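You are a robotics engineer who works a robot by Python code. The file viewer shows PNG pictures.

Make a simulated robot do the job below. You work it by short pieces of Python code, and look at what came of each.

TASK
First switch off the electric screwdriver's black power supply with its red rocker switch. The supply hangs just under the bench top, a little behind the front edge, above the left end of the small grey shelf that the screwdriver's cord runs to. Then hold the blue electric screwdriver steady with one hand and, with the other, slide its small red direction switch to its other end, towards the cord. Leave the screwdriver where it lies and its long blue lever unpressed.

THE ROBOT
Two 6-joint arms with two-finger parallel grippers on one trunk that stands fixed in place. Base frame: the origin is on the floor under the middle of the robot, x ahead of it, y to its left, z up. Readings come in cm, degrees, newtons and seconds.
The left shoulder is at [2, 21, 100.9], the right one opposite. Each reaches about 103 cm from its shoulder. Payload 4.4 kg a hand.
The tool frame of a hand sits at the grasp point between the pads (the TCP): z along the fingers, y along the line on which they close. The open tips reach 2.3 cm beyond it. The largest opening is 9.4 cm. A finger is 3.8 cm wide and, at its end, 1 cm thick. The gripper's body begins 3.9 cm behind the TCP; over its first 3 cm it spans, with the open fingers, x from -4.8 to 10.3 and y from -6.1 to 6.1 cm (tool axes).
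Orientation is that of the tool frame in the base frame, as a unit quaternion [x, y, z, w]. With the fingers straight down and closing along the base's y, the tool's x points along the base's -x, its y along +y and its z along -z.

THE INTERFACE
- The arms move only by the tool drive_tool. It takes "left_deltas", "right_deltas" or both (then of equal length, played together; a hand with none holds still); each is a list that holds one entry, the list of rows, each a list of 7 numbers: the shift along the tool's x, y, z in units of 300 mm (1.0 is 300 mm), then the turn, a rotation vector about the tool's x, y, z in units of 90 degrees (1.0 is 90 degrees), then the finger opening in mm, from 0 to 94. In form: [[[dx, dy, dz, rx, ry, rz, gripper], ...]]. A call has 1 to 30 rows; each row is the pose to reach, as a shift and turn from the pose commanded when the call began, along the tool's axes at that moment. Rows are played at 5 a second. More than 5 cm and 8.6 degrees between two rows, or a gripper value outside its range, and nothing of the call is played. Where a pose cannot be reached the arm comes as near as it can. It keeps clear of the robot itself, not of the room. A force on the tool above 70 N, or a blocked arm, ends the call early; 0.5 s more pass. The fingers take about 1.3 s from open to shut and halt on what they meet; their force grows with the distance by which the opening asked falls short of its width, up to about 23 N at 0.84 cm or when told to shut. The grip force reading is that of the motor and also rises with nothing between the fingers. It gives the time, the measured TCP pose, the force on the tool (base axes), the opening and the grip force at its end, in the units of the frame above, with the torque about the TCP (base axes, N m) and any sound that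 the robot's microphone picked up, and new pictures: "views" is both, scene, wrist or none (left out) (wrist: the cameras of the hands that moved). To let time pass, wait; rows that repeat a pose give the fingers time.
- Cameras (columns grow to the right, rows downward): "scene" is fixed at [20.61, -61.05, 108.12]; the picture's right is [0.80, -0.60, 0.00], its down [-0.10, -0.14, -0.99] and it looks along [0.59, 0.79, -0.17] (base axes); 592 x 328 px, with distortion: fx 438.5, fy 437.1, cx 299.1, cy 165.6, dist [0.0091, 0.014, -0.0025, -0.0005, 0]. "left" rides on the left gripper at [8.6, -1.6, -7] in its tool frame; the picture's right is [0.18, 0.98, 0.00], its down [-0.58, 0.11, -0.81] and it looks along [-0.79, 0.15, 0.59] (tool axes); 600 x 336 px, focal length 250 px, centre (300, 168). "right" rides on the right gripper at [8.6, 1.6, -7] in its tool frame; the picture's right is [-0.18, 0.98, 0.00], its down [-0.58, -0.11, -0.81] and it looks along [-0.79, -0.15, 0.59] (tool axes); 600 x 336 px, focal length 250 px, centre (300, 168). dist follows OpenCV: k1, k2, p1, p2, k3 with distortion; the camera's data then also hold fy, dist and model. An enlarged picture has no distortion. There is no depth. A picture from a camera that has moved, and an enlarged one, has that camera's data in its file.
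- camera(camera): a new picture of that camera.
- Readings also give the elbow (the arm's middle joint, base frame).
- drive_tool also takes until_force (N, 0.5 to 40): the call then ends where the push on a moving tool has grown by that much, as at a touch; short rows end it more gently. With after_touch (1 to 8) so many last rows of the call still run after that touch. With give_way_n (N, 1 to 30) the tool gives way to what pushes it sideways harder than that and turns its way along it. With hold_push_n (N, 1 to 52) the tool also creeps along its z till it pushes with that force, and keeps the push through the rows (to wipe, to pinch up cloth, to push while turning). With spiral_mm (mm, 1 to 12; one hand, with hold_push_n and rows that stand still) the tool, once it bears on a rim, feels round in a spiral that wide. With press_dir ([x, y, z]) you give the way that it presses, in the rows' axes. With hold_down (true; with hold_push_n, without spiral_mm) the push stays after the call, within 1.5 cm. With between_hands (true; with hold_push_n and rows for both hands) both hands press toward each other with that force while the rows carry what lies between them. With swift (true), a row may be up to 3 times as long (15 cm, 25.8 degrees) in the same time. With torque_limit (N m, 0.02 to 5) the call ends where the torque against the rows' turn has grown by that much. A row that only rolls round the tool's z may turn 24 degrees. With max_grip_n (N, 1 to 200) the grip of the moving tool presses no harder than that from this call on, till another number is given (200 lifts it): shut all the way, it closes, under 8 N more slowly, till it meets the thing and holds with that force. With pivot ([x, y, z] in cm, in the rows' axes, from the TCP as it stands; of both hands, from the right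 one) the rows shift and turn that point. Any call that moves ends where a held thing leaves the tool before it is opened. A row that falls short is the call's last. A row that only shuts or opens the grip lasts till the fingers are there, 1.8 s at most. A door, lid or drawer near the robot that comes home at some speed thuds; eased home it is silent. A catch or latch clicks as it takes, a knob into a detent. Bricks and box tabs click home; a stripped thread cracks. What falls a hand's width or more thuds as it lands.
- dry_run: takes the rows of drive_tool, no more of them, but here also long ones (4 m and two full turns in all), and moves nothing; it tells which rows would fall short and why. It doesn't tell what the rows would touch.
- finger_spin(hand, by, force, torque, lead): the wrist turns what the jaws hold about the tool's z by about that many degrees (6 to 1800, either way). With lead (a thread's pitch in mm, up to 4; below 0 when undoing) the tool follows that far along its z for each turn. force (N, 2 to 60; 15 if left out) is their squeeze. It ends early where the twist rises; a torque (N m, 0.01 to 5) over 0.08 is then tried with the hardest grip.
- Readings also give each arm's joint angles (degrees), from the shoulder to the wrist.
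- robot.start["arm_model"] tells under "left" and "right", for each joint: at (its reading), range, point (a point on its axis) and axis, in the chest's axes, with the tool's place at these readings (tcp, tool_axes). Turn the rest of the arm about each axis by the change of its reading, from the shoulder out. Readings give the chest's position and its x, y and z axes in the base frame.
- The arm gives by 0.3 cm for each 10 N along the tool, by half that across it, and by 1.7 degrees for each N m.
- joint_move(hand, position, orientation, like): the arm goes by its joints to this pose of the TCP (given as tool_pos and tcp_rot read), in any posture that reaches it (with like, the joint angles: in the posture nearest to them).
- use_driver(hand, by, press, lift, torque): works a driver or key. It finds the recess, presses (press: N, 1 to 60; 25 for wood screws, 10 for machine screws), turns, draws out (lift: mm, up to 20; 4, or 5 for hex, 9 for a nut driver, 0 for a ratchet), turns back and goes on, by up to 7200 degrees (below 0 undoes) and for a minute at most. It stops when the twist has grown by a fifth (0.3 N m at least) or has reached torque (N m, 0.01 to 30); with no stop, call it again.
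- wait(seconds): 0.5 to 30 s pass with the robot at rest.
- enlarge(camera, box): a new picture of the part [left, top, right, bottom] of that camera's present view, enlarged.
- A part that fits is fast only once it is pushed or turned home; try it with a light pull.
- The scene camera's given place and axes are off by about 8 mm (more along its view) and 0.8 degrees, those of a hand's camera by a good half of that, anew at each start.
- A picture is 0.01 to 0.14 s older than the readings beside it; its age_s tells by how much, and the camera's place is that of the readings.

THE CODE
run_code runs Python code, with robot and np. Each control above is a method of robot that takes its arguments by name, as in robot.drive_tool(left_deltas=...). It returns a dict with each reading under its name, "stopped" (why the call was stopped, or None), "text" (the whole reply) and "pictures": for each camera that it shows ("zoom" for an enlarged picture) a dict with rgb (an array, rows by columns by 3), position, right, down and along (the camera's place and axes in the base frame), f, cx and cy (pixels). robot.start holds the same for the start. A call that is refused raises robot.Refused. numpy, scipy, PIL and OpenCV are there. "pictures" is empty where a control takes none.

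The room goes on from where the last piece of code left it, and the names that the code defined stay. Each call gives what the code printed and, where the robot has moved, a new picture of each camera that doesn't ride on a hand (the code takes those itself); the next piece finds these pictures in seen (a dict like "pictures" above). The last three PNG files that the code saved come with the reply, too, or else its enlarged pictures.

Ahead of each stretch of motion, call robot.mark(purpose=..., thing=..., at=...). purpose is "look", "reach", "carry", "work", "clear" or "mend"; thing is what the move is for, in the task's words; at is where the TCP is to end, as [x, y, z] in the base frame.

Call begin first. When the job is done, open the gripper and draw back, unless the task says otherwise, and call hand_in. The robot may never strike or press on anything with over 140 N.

Request:
begin()

```text
The code runs in /workdir/runs/start0.
time: 0.0
left_tool_pos: [57.89, 26.14, 107.32]
left_tcp_rot: [0.001, 1.0, 0.0, -0.001]
left_ft_force: [-0.5, 1.0, -1.4]
left_wrist_torque: [-0.01, 0.01, 0.0]
left_grip_width: 9.39
left_gripper_force: 0.1
left_joint angles: [-10.0, 23.0, 0.0, 104.3, -23.3, 58.5, 23.3]
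left_elbow: [23.44, 31.92, 141.25]
right_tool_pos: [59.86, -22.46, 101.05]
right_tcp_rot: [0.0, 1.0, 0.001, -0.001]
right_ft_force: [-0.7, -0.2, -0.7]
right_wrist_torque: [0.0, -0.04, -0.01]
right_grip_width: 9.42
right_gripper_force: 0.0
right_joint angles: [-10.9, 29.5, 0.0, 105.9, -25.5, 51.5, 28.2]
right_elbow: [28.02, -29.92, 138.87]
chest position: [0.01, 0.01, 100.94]
chest axes: [[1.0, 0.0, 0.0], [0.0, 1.0, 0.0], [0.0, 0.0, 1.0]]
at 0 s; pictures: scene
```

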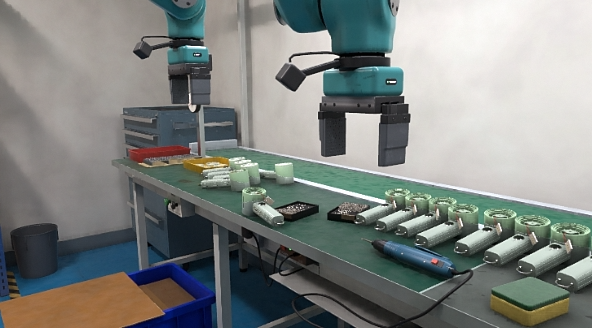

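```python
from PIL import Image
import json
print(robot.start.keys())
print(robot.start["arm_model"])
def save(p,name,scale=1):
    im=Image.fromarray(p['rgb'])
    if scale!=1: im=im.resize((int(im.width*scale),int(im.height*scale)),Image.LANCZOS)
    im.save(name)
L0=robot.camera(camera='left')['pictures']['left']
R0=robot.camera(camera='right')['pictures']['right']
S0=robot.camera(camera='scene')['pictures']['scene']
print({k:v for k,v in S0.items() if k!='rgb'})
print({k:v for k,v in R0.items() if k!='rgb'})
save(S0,'s.png',2);save(L0,'l.png',2);save(R0,'r.png',2)
```

```text
dict_keys(['stopped', 'text', 'time', 'left_tool_pos', 'left_tcp_rot', 'left_ft_force', 'left_wrist_torque', 'left_grip_width', 'left_gripper_force', 'left_joint angles', 'left_elbow', 'right_tool_pos', 'right_tcp_rot', 'right_ft_force', 'right_wrist_torque', 'right_grip_width', 'right_gripper_force', 'right_joint angles', 'right_elbow', 'chest position', 'chest axes', 'pictures', 'arm_model'])
{'left': {'at': [-10.02, 23.03, 0.0, 104.3, -23.32, 58.52, 23.33], 'range': [[-129.0, 129.0], [-84.0, 118.0], [0.0, 0.0], [2.0, 147.0], [-164.0, 164.0], [-115.0, 115.0], [-172.0, 172.0]], 'point': [[2.0, 14.84, -16.77], [2.0, 20.96, 0.0], [7.4, 24.49, 12.45], [23.73, 31.56, 40.23], [35.46, 28.27, 37.26], [57.98, 26.24, 24.1], [57.98, 26.24, 17.1]], 'axis': [[0.0, 0.3429, 0.9394], [0.174, 0.925, -0.3377], [0.0, 0.0, 0.0], [0.174, 0.925, -0.3377], [-0.7831, 0.3379, 0.5222], [0.3961, 0.9182, -0.0001], [0.0, 0.0001, 1.0]], 'slides': [False, False, False, False, False, False, False], 'tcp': [57.98, 26.24, 6.4], 'tool_axes': [[-1.0, 0.0, 0.0], [0.0, 1.0, -0.0001], [0.0, -0.0001, -1.0]]}, 'right': {'at': [-10.95, 29.51, 0.0, 105.87, -25.49, 51.48, 28.17], 'range': [[-129.0, 129.0], [-84.0, 118.0], [0.0, 0.0], [2.0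, 147.0], [-164.0, 164.0], [-115.0, 115.0], [-172.0, 172.0]], 'point': [[2.0, -14.84, -16.77], [2.0, -20.96, 0.0], [8.78, -23.92, 11.92], [28.12, -29.48, 38.06], [39.16, -25.57, 33.57], [59.86, -22.49, 17.89], [59.86, -22.49, 10.89]], 'axis': [[0.0, 0.3429, -0.9394], [-0.1899, 0.9223, 0.3367], [0.0, 0.0, 0.0], [-0.1899, 0.9223, 0.3367], [0.6897, 0.3694, -0.6228], [-0.4721, 0.8815, 0.0], [0.0, 0.0, -1.0]], 'slides': [False, False, False, False, False, False, False], 'tcp': [59.86, -22.49, 0.19], 'tool_axes': [[-1.0, -0.0001, 0.0], [-0.0001, 1.0, 0.0], [0.0, 0.0, -1.0]]}}
{'position': array([ 20.61, -61.05, 108.12]), 'right': array([ 0.7998, -0.6002,  0.    ]), 'down': array([-0.1021, -0.136 , -0.9854]), 'along': array([ 0.5915,  0.7882, -0.17  ]), 'f': 438.5, 'cx': 299.1, 'cy': 165.6, 'fy': 437.1, 'dist': array([ 0.0091,  0.014 , -0.0025, -0.0005,  0.    ]), 'model': 'radial', 'age_s': 0.041}
{'position': array([ 51.24, -20.94, 108.03]), 'right': array([ 0.1837,  0.983 , -0.0014]), 'down': array([ 0.5818, -0.1076,  0.8062]), 'along': array([ 0.7923, -0.1489, -0.5917]), 'f': 249.5, 'cx': 300.0, 'cy': 168.0, 'age_s': 0.045}
at 0 s; pictures: s.png, l.png, r.png
```

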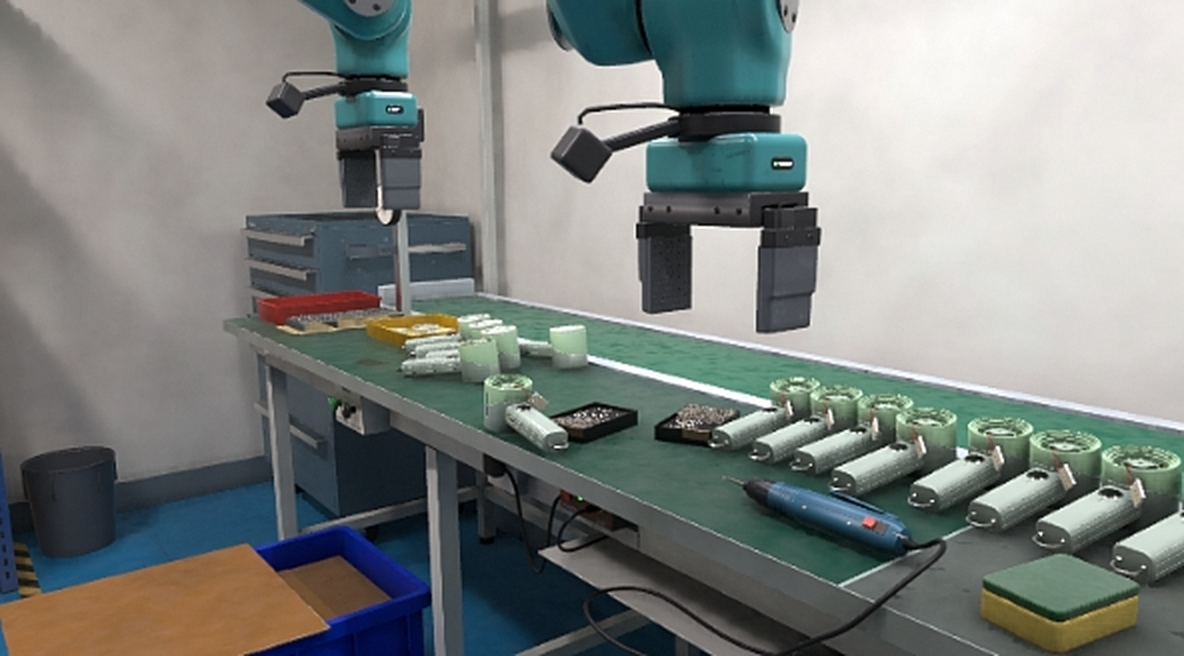

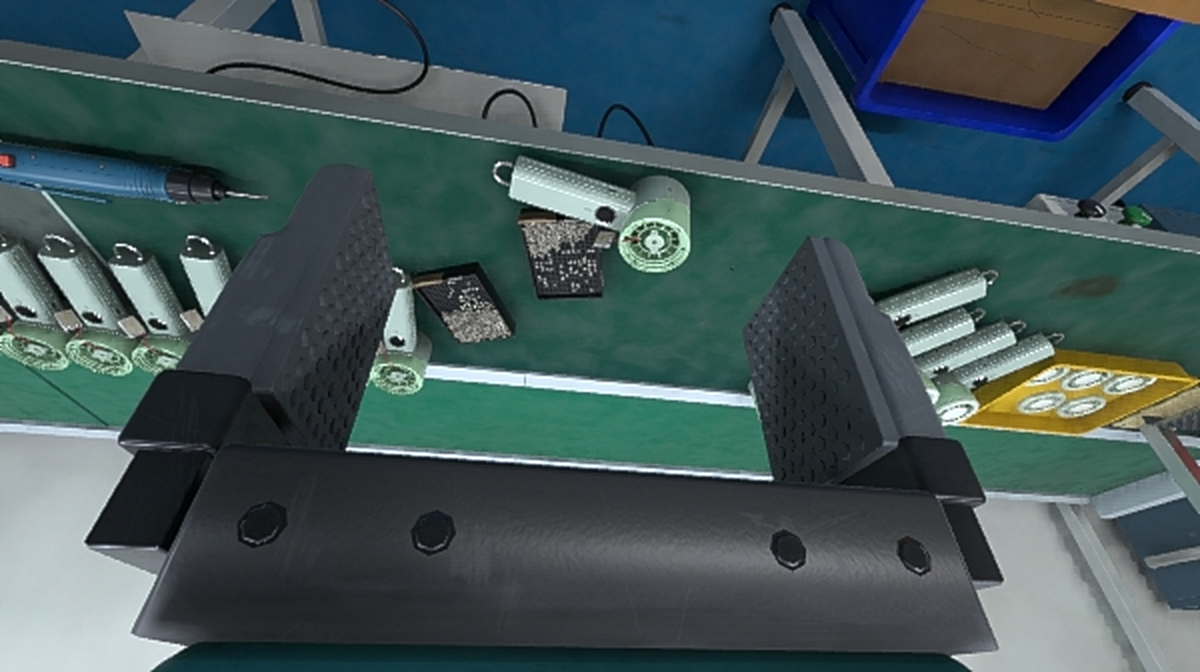

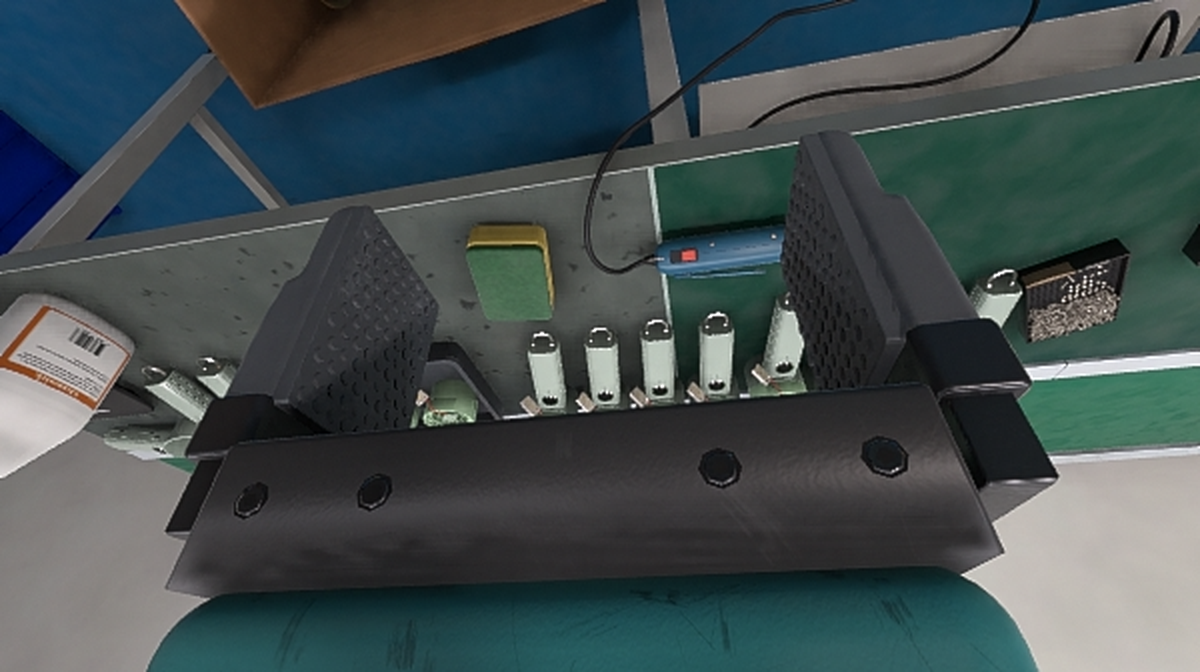

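```python
Z1=robot.enlarge(camera='scene',box=[230,215,340,295])['pictures']['zoom']
Z2=robot.enlarge(camera='scene',box=[355,220,485,300])['pictures']['zoom']
Z3=robot.enlarge(camera='scene',box=[268,232,328,272])['pictures']['zoom']
print({k:(v if k!='rgb' else v.shape) for k,v in Z1.items()})
save(Z1,'a.png');save(Z2,'b.png');save(Z3,'c.png')
```

```text
{'position': array([ 20.61, -61.05, 108.12]), 'right': array([ 0.7998, -0.6002,  0.    ]), 'down': array([-0.1021, -0.136 , -0.9854]), 'along': array([ 0.5915,  0.7882, -0.17  ]), 'f': 1788.3, 'cx': 353.3, 'cy': -202.2, 'age_s': 0.041, 'rgb': (328, 592, 3)}
at 0 s; pictures: a.png, b.png, c.png
```

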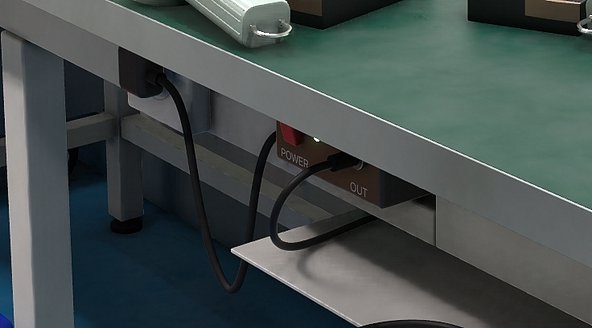

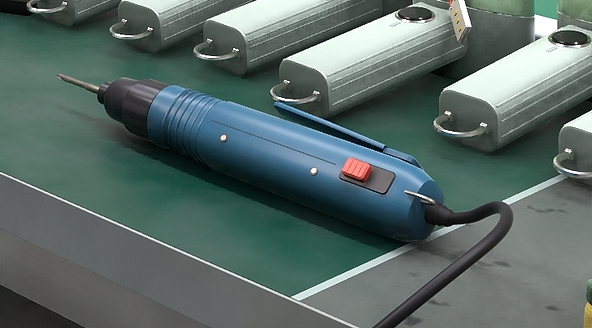

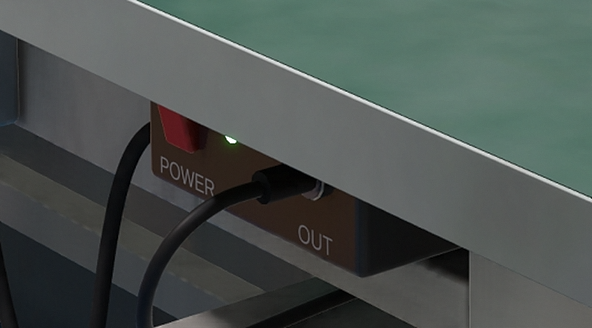

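```python
import cv2
from scipy.spatial.transform import Rotation as Rot, Slerp
def ray(p,u,v):
    if 'dist' in p and p.get('dist') is not None:
        K=np.array([[p['f'],0,p['cx']],[0,p.get('fy',p['f']),p['cy']],[0,0,1]])
        x,y=cv2.undistortPoints(np.array([[[u,v]]],float),K,np.array(p['dist']))[0,0]
    else:
        x=(u-p['cx'])/p['f']; y=(v-p['cy'])/p.get('fy',p['f'])
    d=np.array(p['along'])+x*np.array(p['right'])+y*np.array(p['down'])
    return np.array(p['position'],float),d/np.linalg.norm(d)
def tri(*rs):
    A=np.zeros((3,3));b=np.zeros(3)
    for o,d in rs:
        M=np.eye(3)-np.outer(d,d);A+=M;b+=M@o
    X=np.linalg.solve(A,b)
    return X,[round(float(np.linalg.norm(np.cross(X-o,d))),2) for o,d in rs]
def onp(r,ax,val):
    o,d=r; return o+d*(val-o[ax])/d[ax]
def proj(p,X):
    q=np.array(X,float)-p['position']
    z=q@p['along']
    return np.array([p['cx']+p['f']*(q@p['right'])/z,p['cy']+p.get('fy',p['f'])*(q@p['down'])/z])
np.set_printoptions(precision=2,suppress=True)
ZR=robot.enlarge(camera='right',box=[290,75,410,155])['pictures']['zoom']
ZL=robot.enlarge(camera='left',box=[0,40,150,130])['pictures']['zoom']
ZL2=robot.enlarge(camera='left',box=[220,30,370,130])['pictures']['zoom']
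save(ZR,'a.png',2);save(ZL,'b.png',2);save(ZL2,'c.png',2)
```

```text
at 0 s; pictures: a.png, b.png, c.png
```

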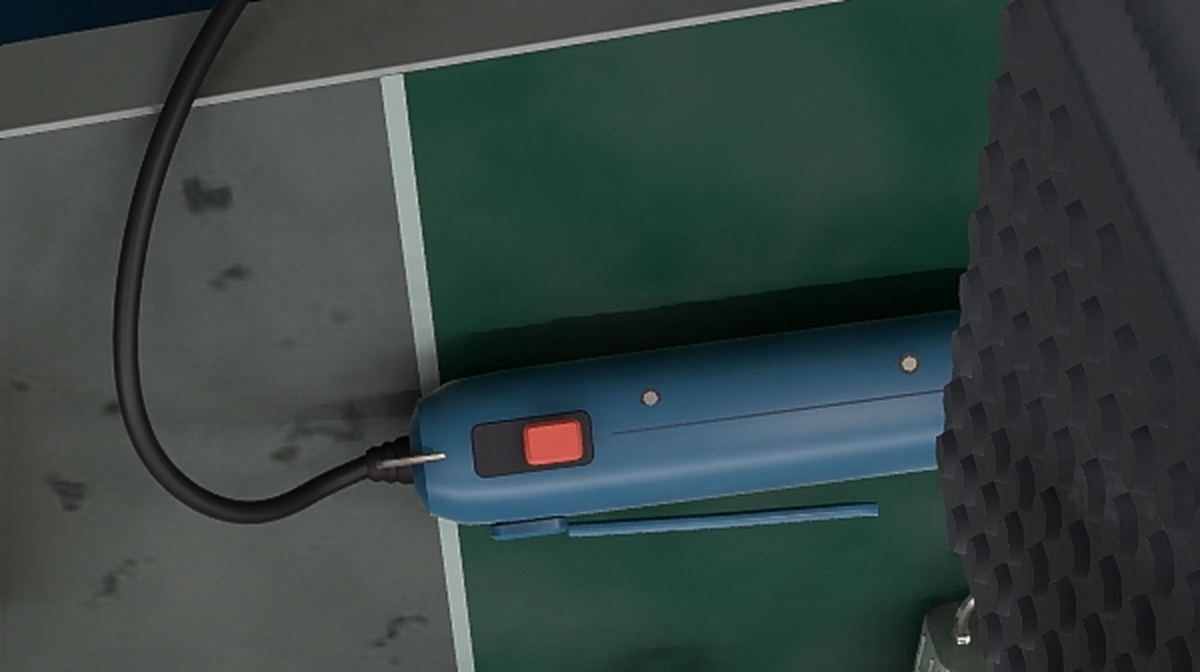

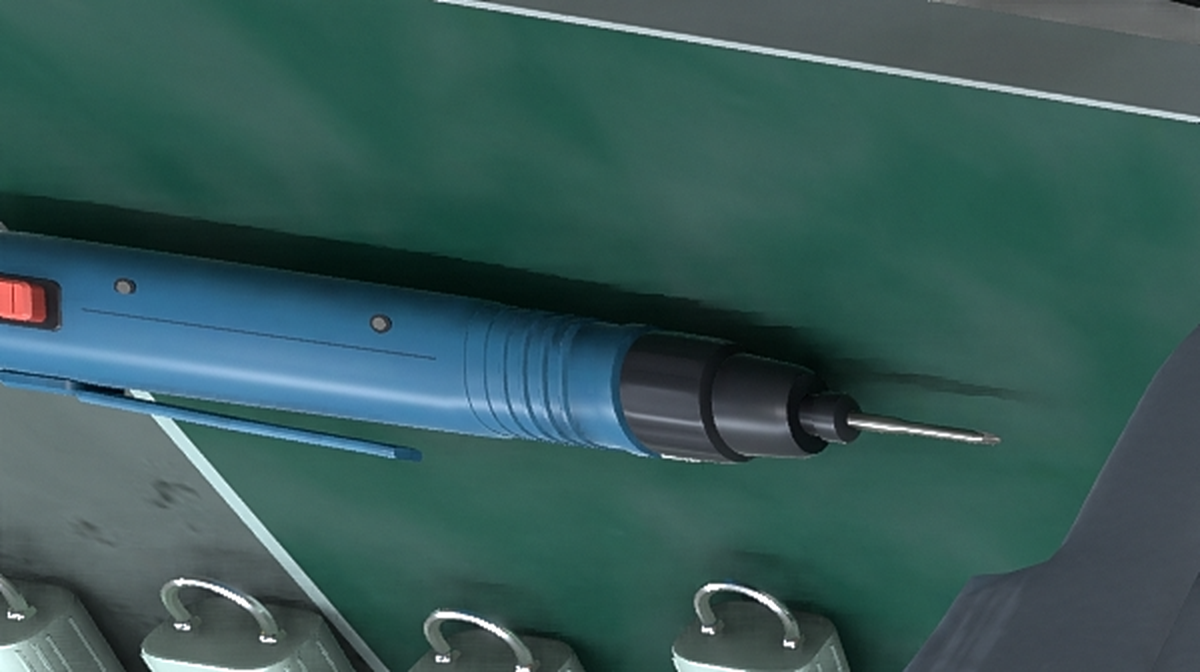

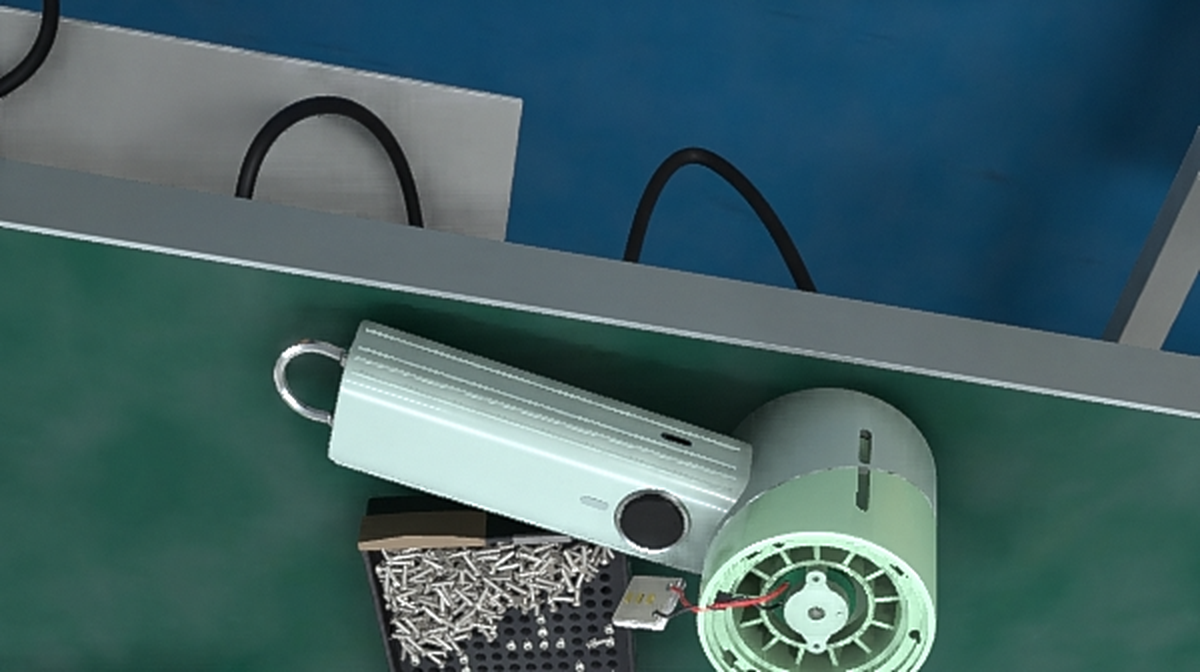

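```python
h=lambda p,u,v: ray(p,u/2,v/2)
print('screw1',tri(ray(Z2,314,171),h(ZR,651,397),h(ZL,125,286)))
print('screw2',tri(ray(Z2,223,138),h(ZR,909,363),h(ZL,380,324)))
print('screw1 RL',tri(h(ZR,651,397),h(ZL,125,286)))
print('screw2 RL',tri(h(ZR,909,363),h(ZL,380,324)))
print('switch',tri(ray(Z2,357,165),h(ZR,553,443)))
print('tip',tri(ray(Z2,56,75),h(ZL,1000,440)))
print('lever tip',tri(ray(Z2,276,104),h(ZL,420,455),h(ZR,877,510)))
print('tape corner',tri(ray(Z2,291,297),h(ZR,403,73)))
print('shelf corner',tri(ray(Z1,231,249),h(ZL2,522,99)))
```

```text
screw1 (array([ 81.36, -16.61,  78.2 ]), [0.52, 0.81, 0.47])
screw2 (array([ 81.43, -11.7 ,  78.14]), [0.54, 0.83, 0.46])
screw1 RL (array([ 82.07, -17.1 ,  77.22]), [0.4, 0.4])
screw2 RL (array([ 82.12, -12.09,  77.21]), [0.42, 0.42])
switch (array([ 79.75, -19.36,  80.15]), [0.23, 0.23])
tip (array([83.11,  0.82, 77.75]), [0.01, 0.01])
lever tip (array([ 84.52, -12.13,  79.06]), [0.65, 0.47, 0.92])
tape corner (array([ 73.4 , -21.3 ,  77.11]), [0.15, 0.15])
shelf corner (array([76.71, 26.34, 62.08]), [0.08, 0.08])
at 0 s; pictures: none, as the robot has not moved
```

```python
for z in (74,75,76,77):
    print('z',z)
    print(' R edge',onp(h(ZR,0,134),2,z),onp(h(ZR,830,1),2,z))
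    print(' L edge',onp(h(ZL,450,1),2,z),onp(h(ZL2,0,225),2,z),onp(h(ZL2,1199,415),2,z))
    print(' S edge',onp(ray(Z2,0,174),2,z),onp(ray(Z2,350,325),2,z),onp(ray(Z3,135,0),2,z),onp(ray(Z3,591,200),2,z))
for x in (76,78,80,82,84,86,88):
    print(x,'rocker',onp(ray(Z3,180,140),0,x),'BL',onp(ray(Z3,153,174),0,x),'BR',onp(ray(Z3,360,276),0,x), 'plug',onp(ray(Z3,315,188),0,x))
```

```text
z 74
 R edge [ 75.4  -29.04  74.  ] [ 75.37 -13.46  74.  ]
 L edge [76.22 -9.27 74.  ] [76.12 13.19 74.  ] [75.9  46.27 74.  ]
 S edge [78.3  -0.29 74.  ] [ 78.82 -20.32  74.  ] [78.02 23.88 74.  ] [78.34  3.72 74.  ]
z 75
 R edge [ 74.69 -28.8   75.  ] [ 74.66 -13.68  75.  ]
 L edge [75.55 -8.43 75.  ] [75.46 13.48 75.  ] [75.24 45.73 75.  ]
 S edge [76.61 -2.07 75.  ] [ 77.12 -21.51  75.  ] [76.34 21.39 75.  ] [76.65  1.83 75.  ]
z 76
 R edge [ 73.98 -28.56  76.  ] [ 73.95 -13.9   76.  ]
 L edge [74.88 -7.58 76.  ] [74.79 13.77 76.  ] [74.58 45.2  76.  ]
 S edge [74.92 -3.85 76.  ] [ 75.41 -22.7   76.  ] [74.65 18.9  76.  ] [74.96 -0.07 76.  ]
z 77
 R edge [ 73.27 -28.33  77.  ] [ 73.24 -14.12  77.  ]
 L edge [74.21 -6.73 77.  ] [74.12 14.06 77.  ] [73.92 44.67 77.  ]
 S edge [73.23 -5.63 77.  ] [ 73.71 -23.9   77.  ] [72.97 16.41 77.  ] [73.26 -1.97 77.  ]
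76 rocker [76.   18.67 71.64] BL [76.   20.05 70.19] BR [76.   10.29 70.35] plug [76.   12.29 72.19]
78 rocker [78.   21.55 70.32] BL [78.   22.97 68.82] BR [78.   12.87 68.98] plug [78.   14.94 70.9 ]
80 rocker [80.   24.43 69.  ] BL [80.   25.9  67.45] BR [80.   15.44 67.62] plug [80.   17.58 69.6 ]
82 rocker [82.   27.31 67.68] BL [82.   28.83 66.08] BR [82.   18.02 66.25] plug [82.   20.23 68.3 ]
84 rocker [84.   30.18 66.37] BL [84.   31.76 64.71] BR [84.   20.6  64.89] plug [84.   22.88 67.  ]
86 rocker [86.   33.06 65.05] BL [86.   34.69 63.35] BR [86.   23.17 63.53] plug [86.   25.53 65.71]
88 rocker [88.   35.94 63.73] BL [88.   37.61 61.98] BR [88.   25.75 62.16] plug [88.   28.18 64.41]
at 0 s; pictures: none, as the robot has not moved
```

```python
G1=robot.enlarge(camera='scene',box=[260,40,440,175])['pictures']['zoom']
G2=robot.enlarge(camera='scene',box=[120,20,240,120])['pictures']['zoom']
G3=robot.enlarge(camera='scene',box=[200,200,420,328])['pictures']['zoom']
save(G1,'a.png',2);save(G2,'b.png',2);save(G3,'c.png',2)
```

```text
at 0 s; pictures: a.png, b.png, c.png
```

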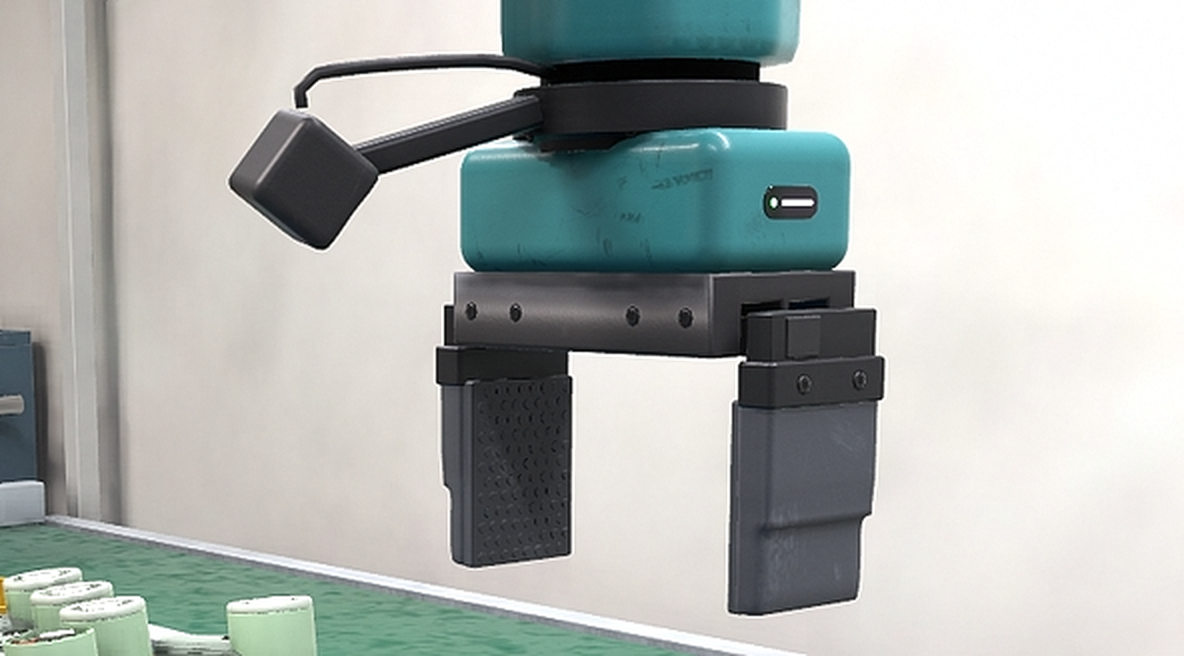

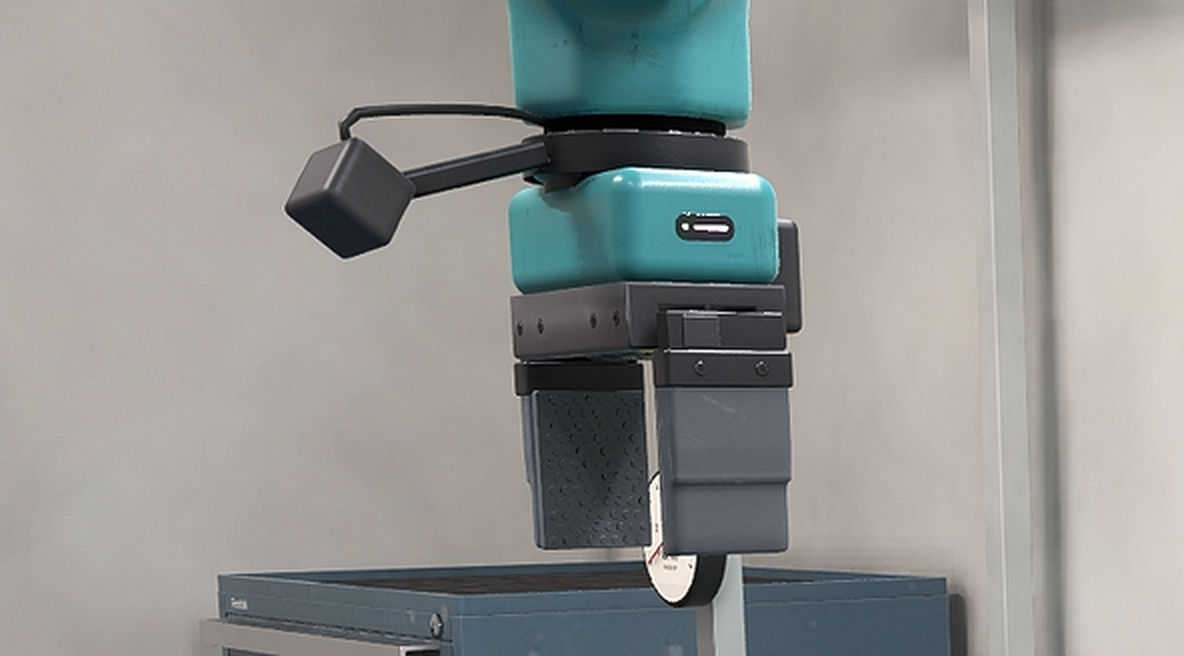

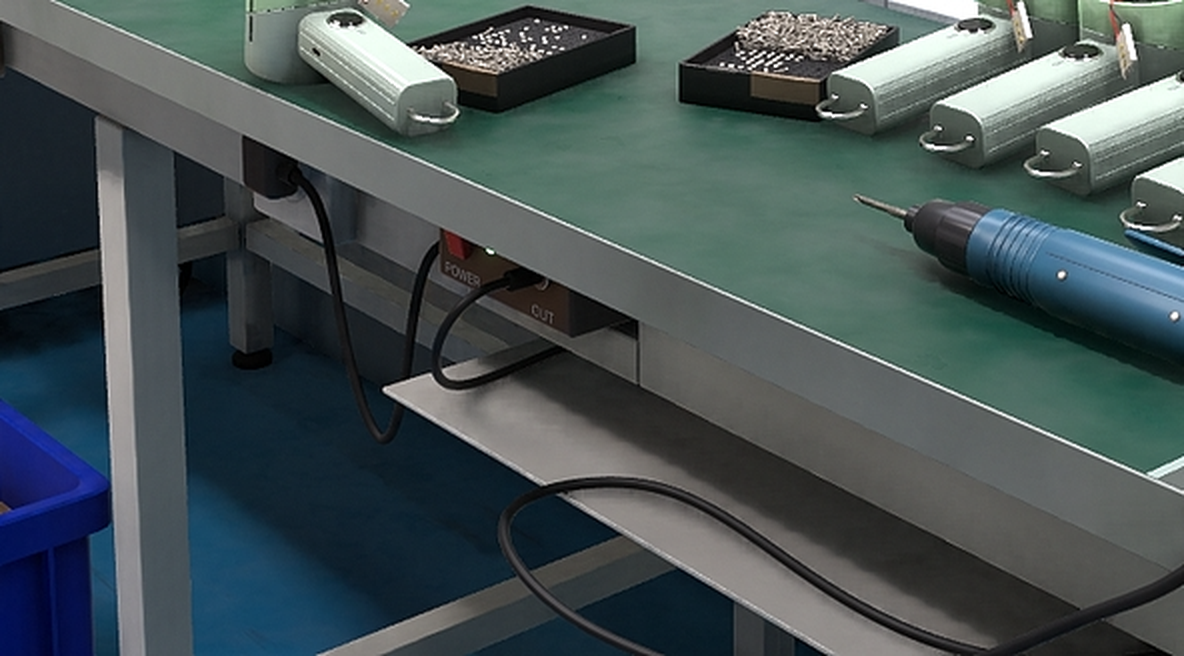

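```python
st=robot.start
TR=np.array(st['right_tool_pos']); TL=np.array(st['left_tool_pos'])
yo=TR[1]-5.7
for n,(u,v),y in [('tip outer a',(762,614),yo),('tip outer b',(858,598),yo),('step',(765,531),yo-.3),('finger top',(768,408),yo-.3),('rail a',(712,357),TR[1]-5),('rail b',(856,271),TR[1]-5),('rail a top',(712,274),TR[1]-5),('teal top',(720,130),TR[1]-5)]:
    print(n,onp(h(G1,u,v),1,y)-TR)
print('apron bottom',onp(ray(Z3,150,101),0,74.7),onp(ray(Z3,469,250),0,74.8), 'top',onp(ray(Z3,150,6),0,74.7))
print('L apron bottom',onp(h(ZL2,505,242),0,74.8))
print('loop',tri(h(ZL2,325,103),h(G3,437,360)), tri(h(ZL2,693,155),h(G3,385,438)))

state=dict(st)
def pose(hand): return np.array(state[hand+'_tool_pos'],float),Rot.from_quat(state[hand+'_tcp_rot'])
cmd={k:pose(k) for k in('left','right')}
grip={'left':94.,'right':94.}
def frame(z,x):
    z=np.array(z,float);z/=np.linalg.norm(z);x=np.array(x,float);x-=z*(x@z);x/=np.linalg.norm(x)
    return Rot.from_matrix(np.c_[x,np.cross(z,x),z])
def torows(hand,poses):
    p0,r0=cmd[hand]
    return [[*map(float,r0.inv().apply(p-p0)/30),*map(float,(r0.inv()*r).as_rotvec(degrees=True)/90),float(g)] for p,r,g in poses]
def bez(ps,t):
    ps=[np.array(p,float) for p in ps]
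    while len(ps)>1: ps=[a*(1-t)+b*t for a,b in zip(ps,ps[1:])]
    return ps[0]
def path(hand,ctrl,r1,g1,n,ease=True,start=None):
    p0,r0=cmd[hand] if start is None else start[:2]; g0=grip[hand] if start is None else start[2]
    sl=Slerp([0,1],Rot.concatenate([r0,r1]));out=[]
    for i in range(1,n+1):
        t=i/n
        if ease: t=0.5*t+0.5*(3*t*t-2*t**3)
        t=min(t,1.)
        out.append((bez([p0]+list(ctrl),t),sl(t),g0+(g1-g0)*t))
    return out
for nm,r1 in [('cam below',frame([1,0,0],[0,0,-1])),('cam left',frame([1,0,0],[0,1,0])),('cam right',frame([1,0,0],[0,-1,0]))]:
    P=path('left',[[55,26,80],[64,24.5,69]],r1,0,24)
    print(nm,robot.dry_run(left_deltas=[torows('left',P)])['text'])
```

```text
tip outer a [-2.55 -5.7  -1.36]
tip outer b [ 0.81 -5.7  -1.32]
step [-2.88 -6.    0.63]
finger top [-2.92 -6.    3.41]
rail a [-3.71 -5.    4.53]
rail b [ 1.1  -5.    6.41]
rail a top [-3.79 -5.    6.38]
teal top [-3.67 -5.    9.52]
apron bottom [74.7  18.26 73.2 ] [74.8   4.3  73.34] top [74.7  18.23 76.  ]
L apron bottom [74.8  26.1  73.03]
loop (array([76.  , 20.57, 65.71]), [0.09, 0.09]) (array([80.94, 32.87, 55.81]), [0.12, 0.12])
cam below left hand would fall short: row 11, 12, 13, 14, 15, 16, 17, 18, 19, 20, 21, 22, 23, 24 (row 11: joint 4 at its end (1 is at the shoulder); short by 1.2 cm and 3.0 degrees; another posture of the arm reaches the last pose)
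cam left left hand would fall short: row 15, 16, 17, 18, 19, 20, 21, 22, 23, 24 (row 15: joint 4 at its end (1 is at the shoulder); short by 0.8 cm and 3.0 degrees; another posture of the arm reaches the last pose)
cam right left hand would fall short: row 9, 10 (row 9: the arm can't take that pose from this posture; short by 2.1 cm and 6.0 degrees; another posture of the arm reaches the last pose)
at 0 s; pictures: scene
```

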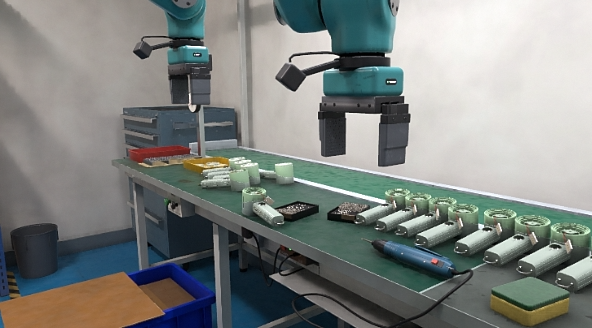

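```python
from scipy.optimize import least_squares
AM=st['arm_model']; CH=np.array(st['chest position'])
def fk(hand,q,allp=False):
    m=AM[hand];R=np.eye(3);t=np.zeros(3);pts=[]
    for i in range(7):
        a=np.array(m['axis'][i]);p=np.array(m['point'][i])
        pts.append(R@p+t+CH)
        if np.linalg.norm(a)<.5: continue
        Ri=Rot.from_rotvec(a/np.linalg.norm(a)*np.radians(q[i]-m['at'][i])).as_matrix()
        t=t+R@(p-Ri@p);R=R@Ri
    P=R@np.array(m['tcp'])+t+CH; Q=Rot.from_matrix(R@np.array(m['tool_axes']).T)
    return (P,Q,pts) if allp else (P,Q)
def ik(hand,P,Q,q0):
    idx=[0,1,3,4,5,6];rg=np.array(AM[hand]['range'])[idx]
    def full(x): q=np.zeros(7);q[idx]=x;return q
    def f(x):
        p,r=fk(hand,full(x));return np.r_[p-P,(r*Q.inv()).as_rotvec()*30]
    s=least_squares(f,np.clip(np.array(q0,float)[idx],rg[:,0]+.1,rg[:,1]-.1),bounds=(rg[:,0],rg[:,1]))
    return full(s.x),round(float(np.linalg.norm(s.fun)),2)
for nm,r1,j7 in [('cam below',frame([1,0,0],[0,0,-1]),0),('cam left',frame([1,0,0],[0,1,0]),-90),('cam right',frame([1,0,0],[0,-1,0]),90)]:
    for x in (64,78):
        print(nm,x,ik('left',np.array([x,24.5,70]),r1,[-10,60,0,100,20,-60,j7]))
FL1=robot.enlarge(camera='left',box=[110,70,230,150])['pictures']['zoom']
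FL2=robot.enlarge(camera='left',box=[350,105,470,185])['pictures']['zoom']
FR1=robot.enlarge(camera='right',box=[125,90,245,170])['pictures']['zoom']
FR2=robot.enlarge(camera='right',box=[360,55,480,135])['pictures']['zoom']
Image.fromarray(np.vstack([np.hstack([FL1['rgb'],FL2['rgb']]),np.hstack([FR1['rgb'],FR2['rgb']])])).save('a.png')
for hand,ps in(('left',(FL1,FL2)),('right',(FR1,FR2))):
    p,r=pose(hand)
    for pic,s in zip(ps,(-1,1)):
        print(hand,s,[proj(pic,p+r.apply(c)) for c in([1.9,4.7*s,2.3],[1.9,5.7*s,2.3],[-1.9,4.7*s,2.3])])
```

```text
cam below 64 (array([  8.81,  73.25,   0.  , 114.82,  -8.9 , -97.97, -21.3 ]), 0.0)
cam below 78 (array([  6.72,  76.25,   0.  ,  90.8 ,  -6.9 , -77.13, -18.51]), 0.0)
cam left 64 (array([   8.81,   73.25,    0.  ,  114.82,   -8.9 ,  -97.97, -111.3 ]), 0.0)
cam left 78 (array([   6.72,   76.25,    0.  ,   90.8 ,   -6.9 ,  -77.13, -108.51]), 0.0)
cam right 64 (array([  8.81,  73.25,   0.  , 114.82,  -8.9 , -97.97,  68.7 ]), 0.0)
cam right 78 (array([  6.72,  76.24,   0.  ,  90.8 ,  -6.9 , -77.13,  71.49]), 0.0)
left -1 [array([380.37,  11.24]), array([271.06,  -6.15]), array([430.66, 276.8 ])]
left 1 [array([261.8 ,   5.73]), array([343.87,  18.78]), array([123.86, 216.52])]
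right -1 [array([349.02,  67.89]), array([267.88,  80.51]), array([487.27, 277.5 ])]
right 1 [array([239.95,  78.37]), array([347.67,  61.62]), array([194.45, 340.99])]
at 0 s; pictures: a.png
```

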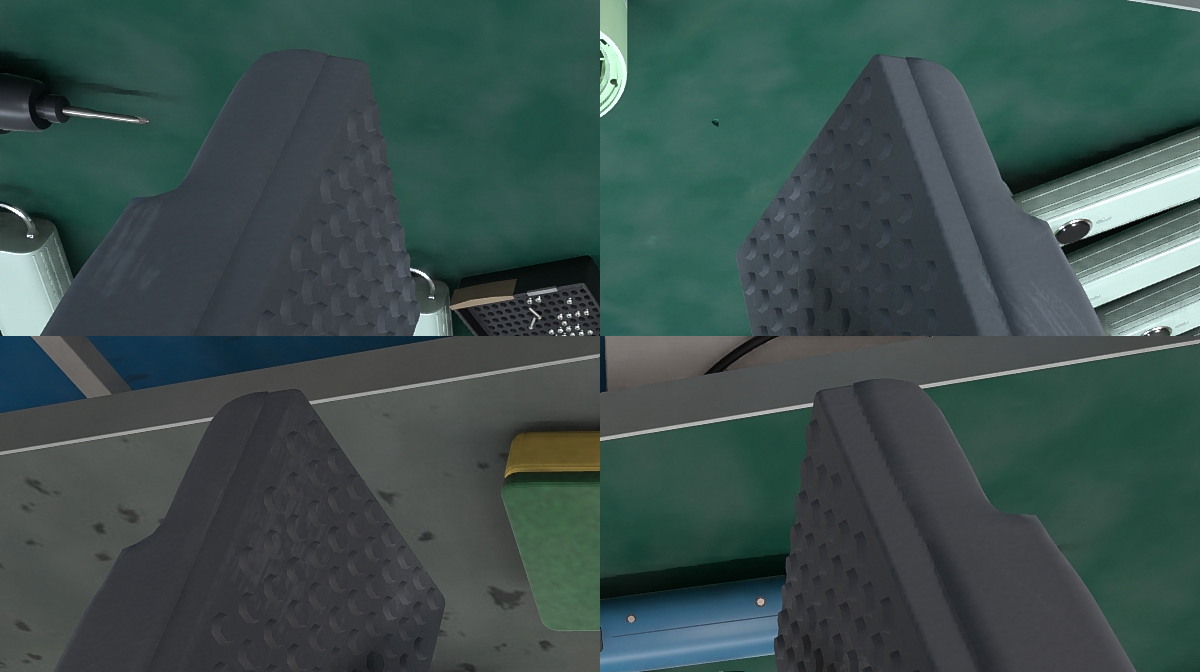

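```python
RL=frame([1,0,0],[0,1,0]); PL=np.array([65,25,68.3])
q0=np.array(st['left_joint angles']); q1,e=ik('left',PL,RL,[8,73,0,114,-9,-98,-111]); print(q1,e)
for t in np.linspace(0,1,11):
    p,r,pts=fk('left',q0+(q1-q0)*t,True)
    print(round(t,1),p,'tip',p+r.apply([0,0,2.3]),'cam',p+r.apply([10,-1.6,-7]),'wrist',pts[5],'elbow',pts[3])
```

```text
[   9.92   75.01    0.    111.69   -9.99  -96.6  -111.22] 0.0
0.0 [ 57.99  26.27 107.36] tip [ 57.99  26.27 105.06] cam [ 47.98  24.67 114.35] wrist [ 57.98  26.28 125.06] elbow [ 23.72  31.58 141.18]
0.1 [ 62.05  24.14 101.68] tip [62.36 23.9  99.41] cam [ 51.1   25.4  107.16] wrist [ 59.68  26.01 119.12] elbow [ 27.47  31.07 139.05]
0.2 [65.5  22.34 96.37] tip [66.12 21.88 94.2 ] cam [54.28 26.04 99.81] wrist [ 60.75  25.87 113.05] elbow [ 31.01  30.71 136.53]
0.3 [68.3  20.95 91.46] tip [69.23 20.32 89.45] cam [57.42 26.58 92.68] wrist [ 61.17  25.83 106.91] elbow [ 34.31  30.49 133.64]
0.4 [70.4  20.08 86.97] tip [71.62 19.34 85.17] cam [60.34 27.14 86.13] wrist [ 60.96  25.84 100.79] elbow [ 37.31  30.39 130.4 ]
0.5 [71.74 19.77 82.89] tip [73.25 18.98 81.35] cam [62.8  27.87 80.41] wrist [60.11 25.87 94.76] elbow [ 39.99  30.4  126.85]
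0.6 [72.26 20.02 79.21] tip [74.03 19.26 77.96] cam [64.49 28.9  75.71] wrist [58.64 25.88 88.88] elbow [ 42.31  30.5  123.03]
0.7 [71.89 20.78 75.92] tip [73.88 20.12 74.97] cam [65.09 30.29 72.07] wrist [56.59 25.82 83.24] elbow [ 44.25  30.65 118.98]
0.8 [70.58 21.96 73.  ] tip [72.74 21.47 72.37] cam [64.31 31.93 69.44] wrist [53.98 25.68 77.89] elbow [ 45.77  30.85 114.73]
0.9 [68.29 23.42 70.46] tip [70.55 23.16 70.14] cam [61.96 33.62 67.71] wrist [50.87 25.41 72.89] elbow [ 46.88  31.05 110.34]
1.0 [65.  25.  68.3] tip [67.3 25.  68.3] cam [58.  35.  66.7] wrist [47.3 25.  68.3] elbow [ 47.55  31.24 105.85]
at 0 s; pictures: none, as the robot has not moved
```

```python
def wristpath(hand,q0,q1,ctrl,n,g0,g1,Pend,Rend):
    w0=fk(hand,q0,True)[2][5];w1=fk(hand,q1,True)[2][5];out=[];q=q0.copy()
    for i in range(1,n+1):
        t=i/n;t=0.5*t+0.5*(3*t*t-2*t**3)
        w=bez([w0]+ctrl+[w1],t); qq=q0+(q1-q0)*t
        def f(x):
            a=qq.copy();a[[0,1,3]]=x;return fk(hand,a,True)[2][5]-w
        qq[[0,1,3]]=least_squares(f,qq[[0,1,3]]).x
        p,r=fk(hand,qq);out.append((p,r,g0+(g1-g0)*t));
        print(i,qq,p+r.apply([0,0,2.3]))
    out[-1]=(Pend,Rend,g1)
    return out
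def steps(hand,P):
    a=[cmd[hand]]+[x[:2] for x in P]
    return max(np.linalg.norm(b[0]-c[0]) for b,c in zip(a,a[1:])),max(np.degrees((b[1].inv()*c[1]).magnitude()) for b,c in zip(a,a[1:]))
P=wristpath('left',q0,q1,[[50,25.5,95]],22,94,42,PL,RL)
print(steps('left',P))
print(robot.dry_run(left_deltas=[torows('left',P)])['text'])
```

```text
1 [ -9.59  23.37   0.   106.15 -22.96  54.51  19.84] [ 58.05  25.72 103.53]
2 [ -9.08  23.94   0.   108.27 -22.54  49.64  15.62] [ 58.14  25.03 101.7 ]
3 [ -8.47  24.74   0.   110.56 -22.05  43.99  10.72] [58.26 24.24 99.63]
4 [ -7.77  25.83   0.   112.91 -21.51  37.64   5.21] [58.42 23.35 97.38]
5 [ -6.98  27.24   0.   115.23 -20.91  30.68  -0.83] [58.63 22.41 95.  ]
6 [ -6.11  29.     0.   117.42 -20.27  23.19  -7.32] [58.9  21.44 92.54]
7 [ -5.16  31.13   0.   119.4  -19.59  15.27 -14.19] [59.25 20.49 90.05]
8 [ -4.15  33.62   0.   121.09 -18.88   6.99 -21.37] [59.7  19.61 87.57]
9 [ -3.08  36.44   0.   122.44 -18.15  -1.54 -28.77] [60.25 18.84 85.14]
10 [ -1.96  39.55   0.   123.41 -17.4  -10.25 -36.33] [60.92 18.25 82.8 ]
11 [ -0.81  42.9    0.   123.96 -16.64 -19.05 -43.96] [61.68 17.85 80.57]
12 [  0.37  46.39   0.   124.08 -15.89 -27.85 -51.59] [62.54 17.7  78.5 ]
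13 [  1.55  49.97   0.   123.8  -15.14 -36.56 -59.14] [63.44 17.8  76.59]
14 [  2.72  53.54   0.   123.13 -14.41 -45.1  -66.55] [64.34 18.15 74.88]
15 [  3.87  57.03   0.   122.13 -13.7  -53.37 -73.72] [65.2  18.73 73.39]
16 [  4.97  60.39   0.   120.85 -13.02 -61.29 -80.59] [65.96 19.5  72.11]
17 [  6.02  63.54   0.   119.37 -12.37 -68.78 -87.09] [66.58 20.42 71.05]
18 [  7.    66.45   0.   117.76 -11.78 -75.74 -93.13] [67.03 21.41 70.19]
19 [  7.89  69.09   0.   116.11 -11.23 -82.09 -98.63] [67.3  22.43 69.51]
20 [   8.68   71.41    0.    114.49  -10.75  -87.75 -103.54] [67.41 23.4  68.98]
21 [   9.36   73.4     0.    112.99  -10.33  -92.61 -107.76] [67.4  24.27 68.59]
22 [   9.92   75.01    0.    111.69   -9.99  -96.6  -111.22] [67.3 25.  68.3]
(np.float64(2.694494582875825), np.float64(8.162780496229695))
every row is in reach
at 0 s; pictures: scene
```

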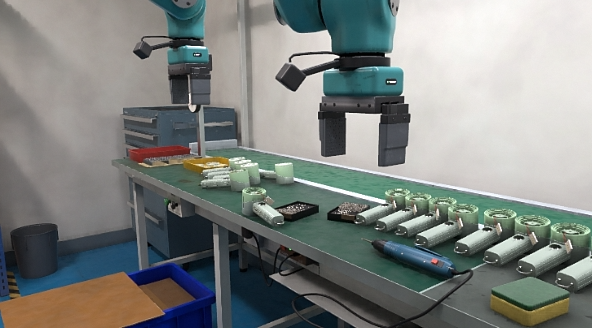

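```python
ZL3=robot.enlarge(camera='left',box=[185,90,335,180])['pictures']['zoom']
ZR3=robot.enlarge(camera='right',box=[470,95,600,180])['pictures']['zoom']
def go(left=None,right=None,**kw):
    a={}
    if left is not None: a['left_deltas']=[torows('left',left)]
    if right is not None: a['right_deltas']=[torows('right',right)]
    r=robot.drive_tool(**a,**kw); state.update(r); print(r['text'])
    for hand,P in(('left',left),('right',right)):
        if P is None: continue
        cmd[hand]=P[-1][:2] if not r['stopped'] else pose(hand); grip[hand]=P[-1][2]
    return r
robot.mark(purpose='reach',thing="power supply's red rocker switch",at=[65,25,68.3])
r=go(left=P,views='wrist')
L1=r['pictures']['left'];save(L1,'a.png',2);pL1=pose('left')
```

```text
time: 4.8
left_tool_pos: [65.28, 25.04, 68.24]
left_tcp_rot: [0.5, 0.499, 0.5, 0.5]
left_ft_force: [0.3, 0.1, -0.5]
left_wrist_torque: [0.01, 0.02, 0.0]
left_grip_width: 4.27
left_gripper_force: 0.1
left_joint angles: [9.9, 75.1, 0.0, 111.3, -10.0, -96.3, -111.2]
left_elbow: [47.36, 31.1, 105.75]
right_tool_pos: [59.87, -22.46, 101.05]
right_tcp_rot: [0.0, 1.0, 0.001, -0.001]
right_ft_force: [0.2, 0.6, -1.2]
right_wrist_torque: [0.01, -0.02, 0.02]
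right_grip_width: 9.42
right_gripper_force: 0.1
right_joint angles: [-10.9, 29.5, 0.0, 105.9, -25.5, 51.5, 28.2]
right_elbow: [28.02, -29.92, 138.87]
left joints allow a turn about the tool's z of: [60.0, -280.0]
chest position: [0.01, 0.01, 100.94]
chest axes: [[1.0, 0.0, 0.0], [0.0, 1.0, 0.0], [0.0, 0.0, 1.0]]
at 5 s; pictures: scene, a.png
```

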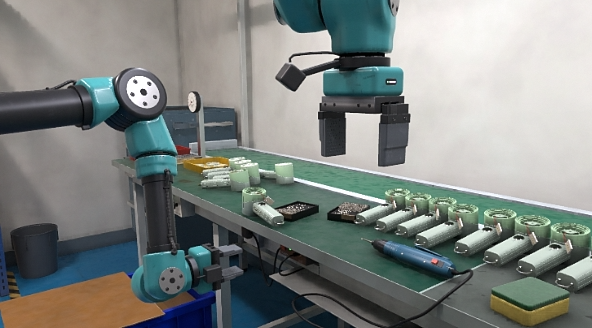

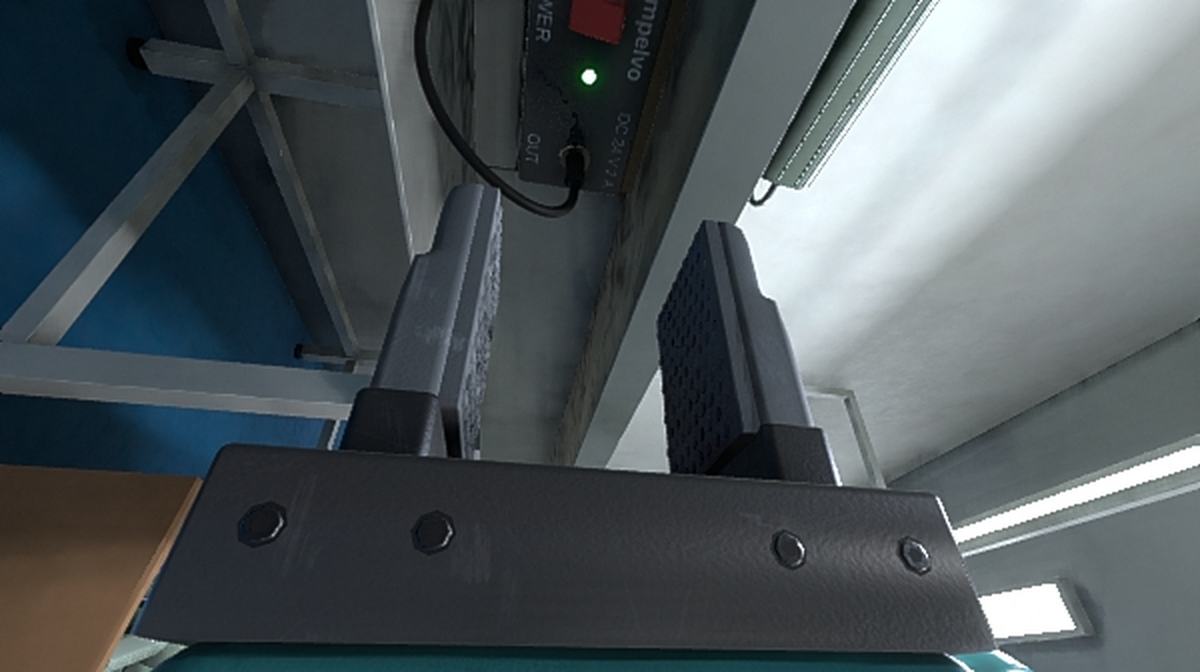

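```python
A1=robot.enlarge(camera='left',box=[210,0,400,115])['pictures']['zoom']
A2=robot.enlarge(camera='left',box=[210,80,400,190])['pictures']['zoom']
A3=robot.enlarge(camera='scene',box=[185,225,325,295])['pictures']['zoom']
save(A1,'a.png',2);save(A2,'b.png',2);save(A3,'c.png',2)
```

```text
at 5 s; pictures: a.png, b.png, c.png
```

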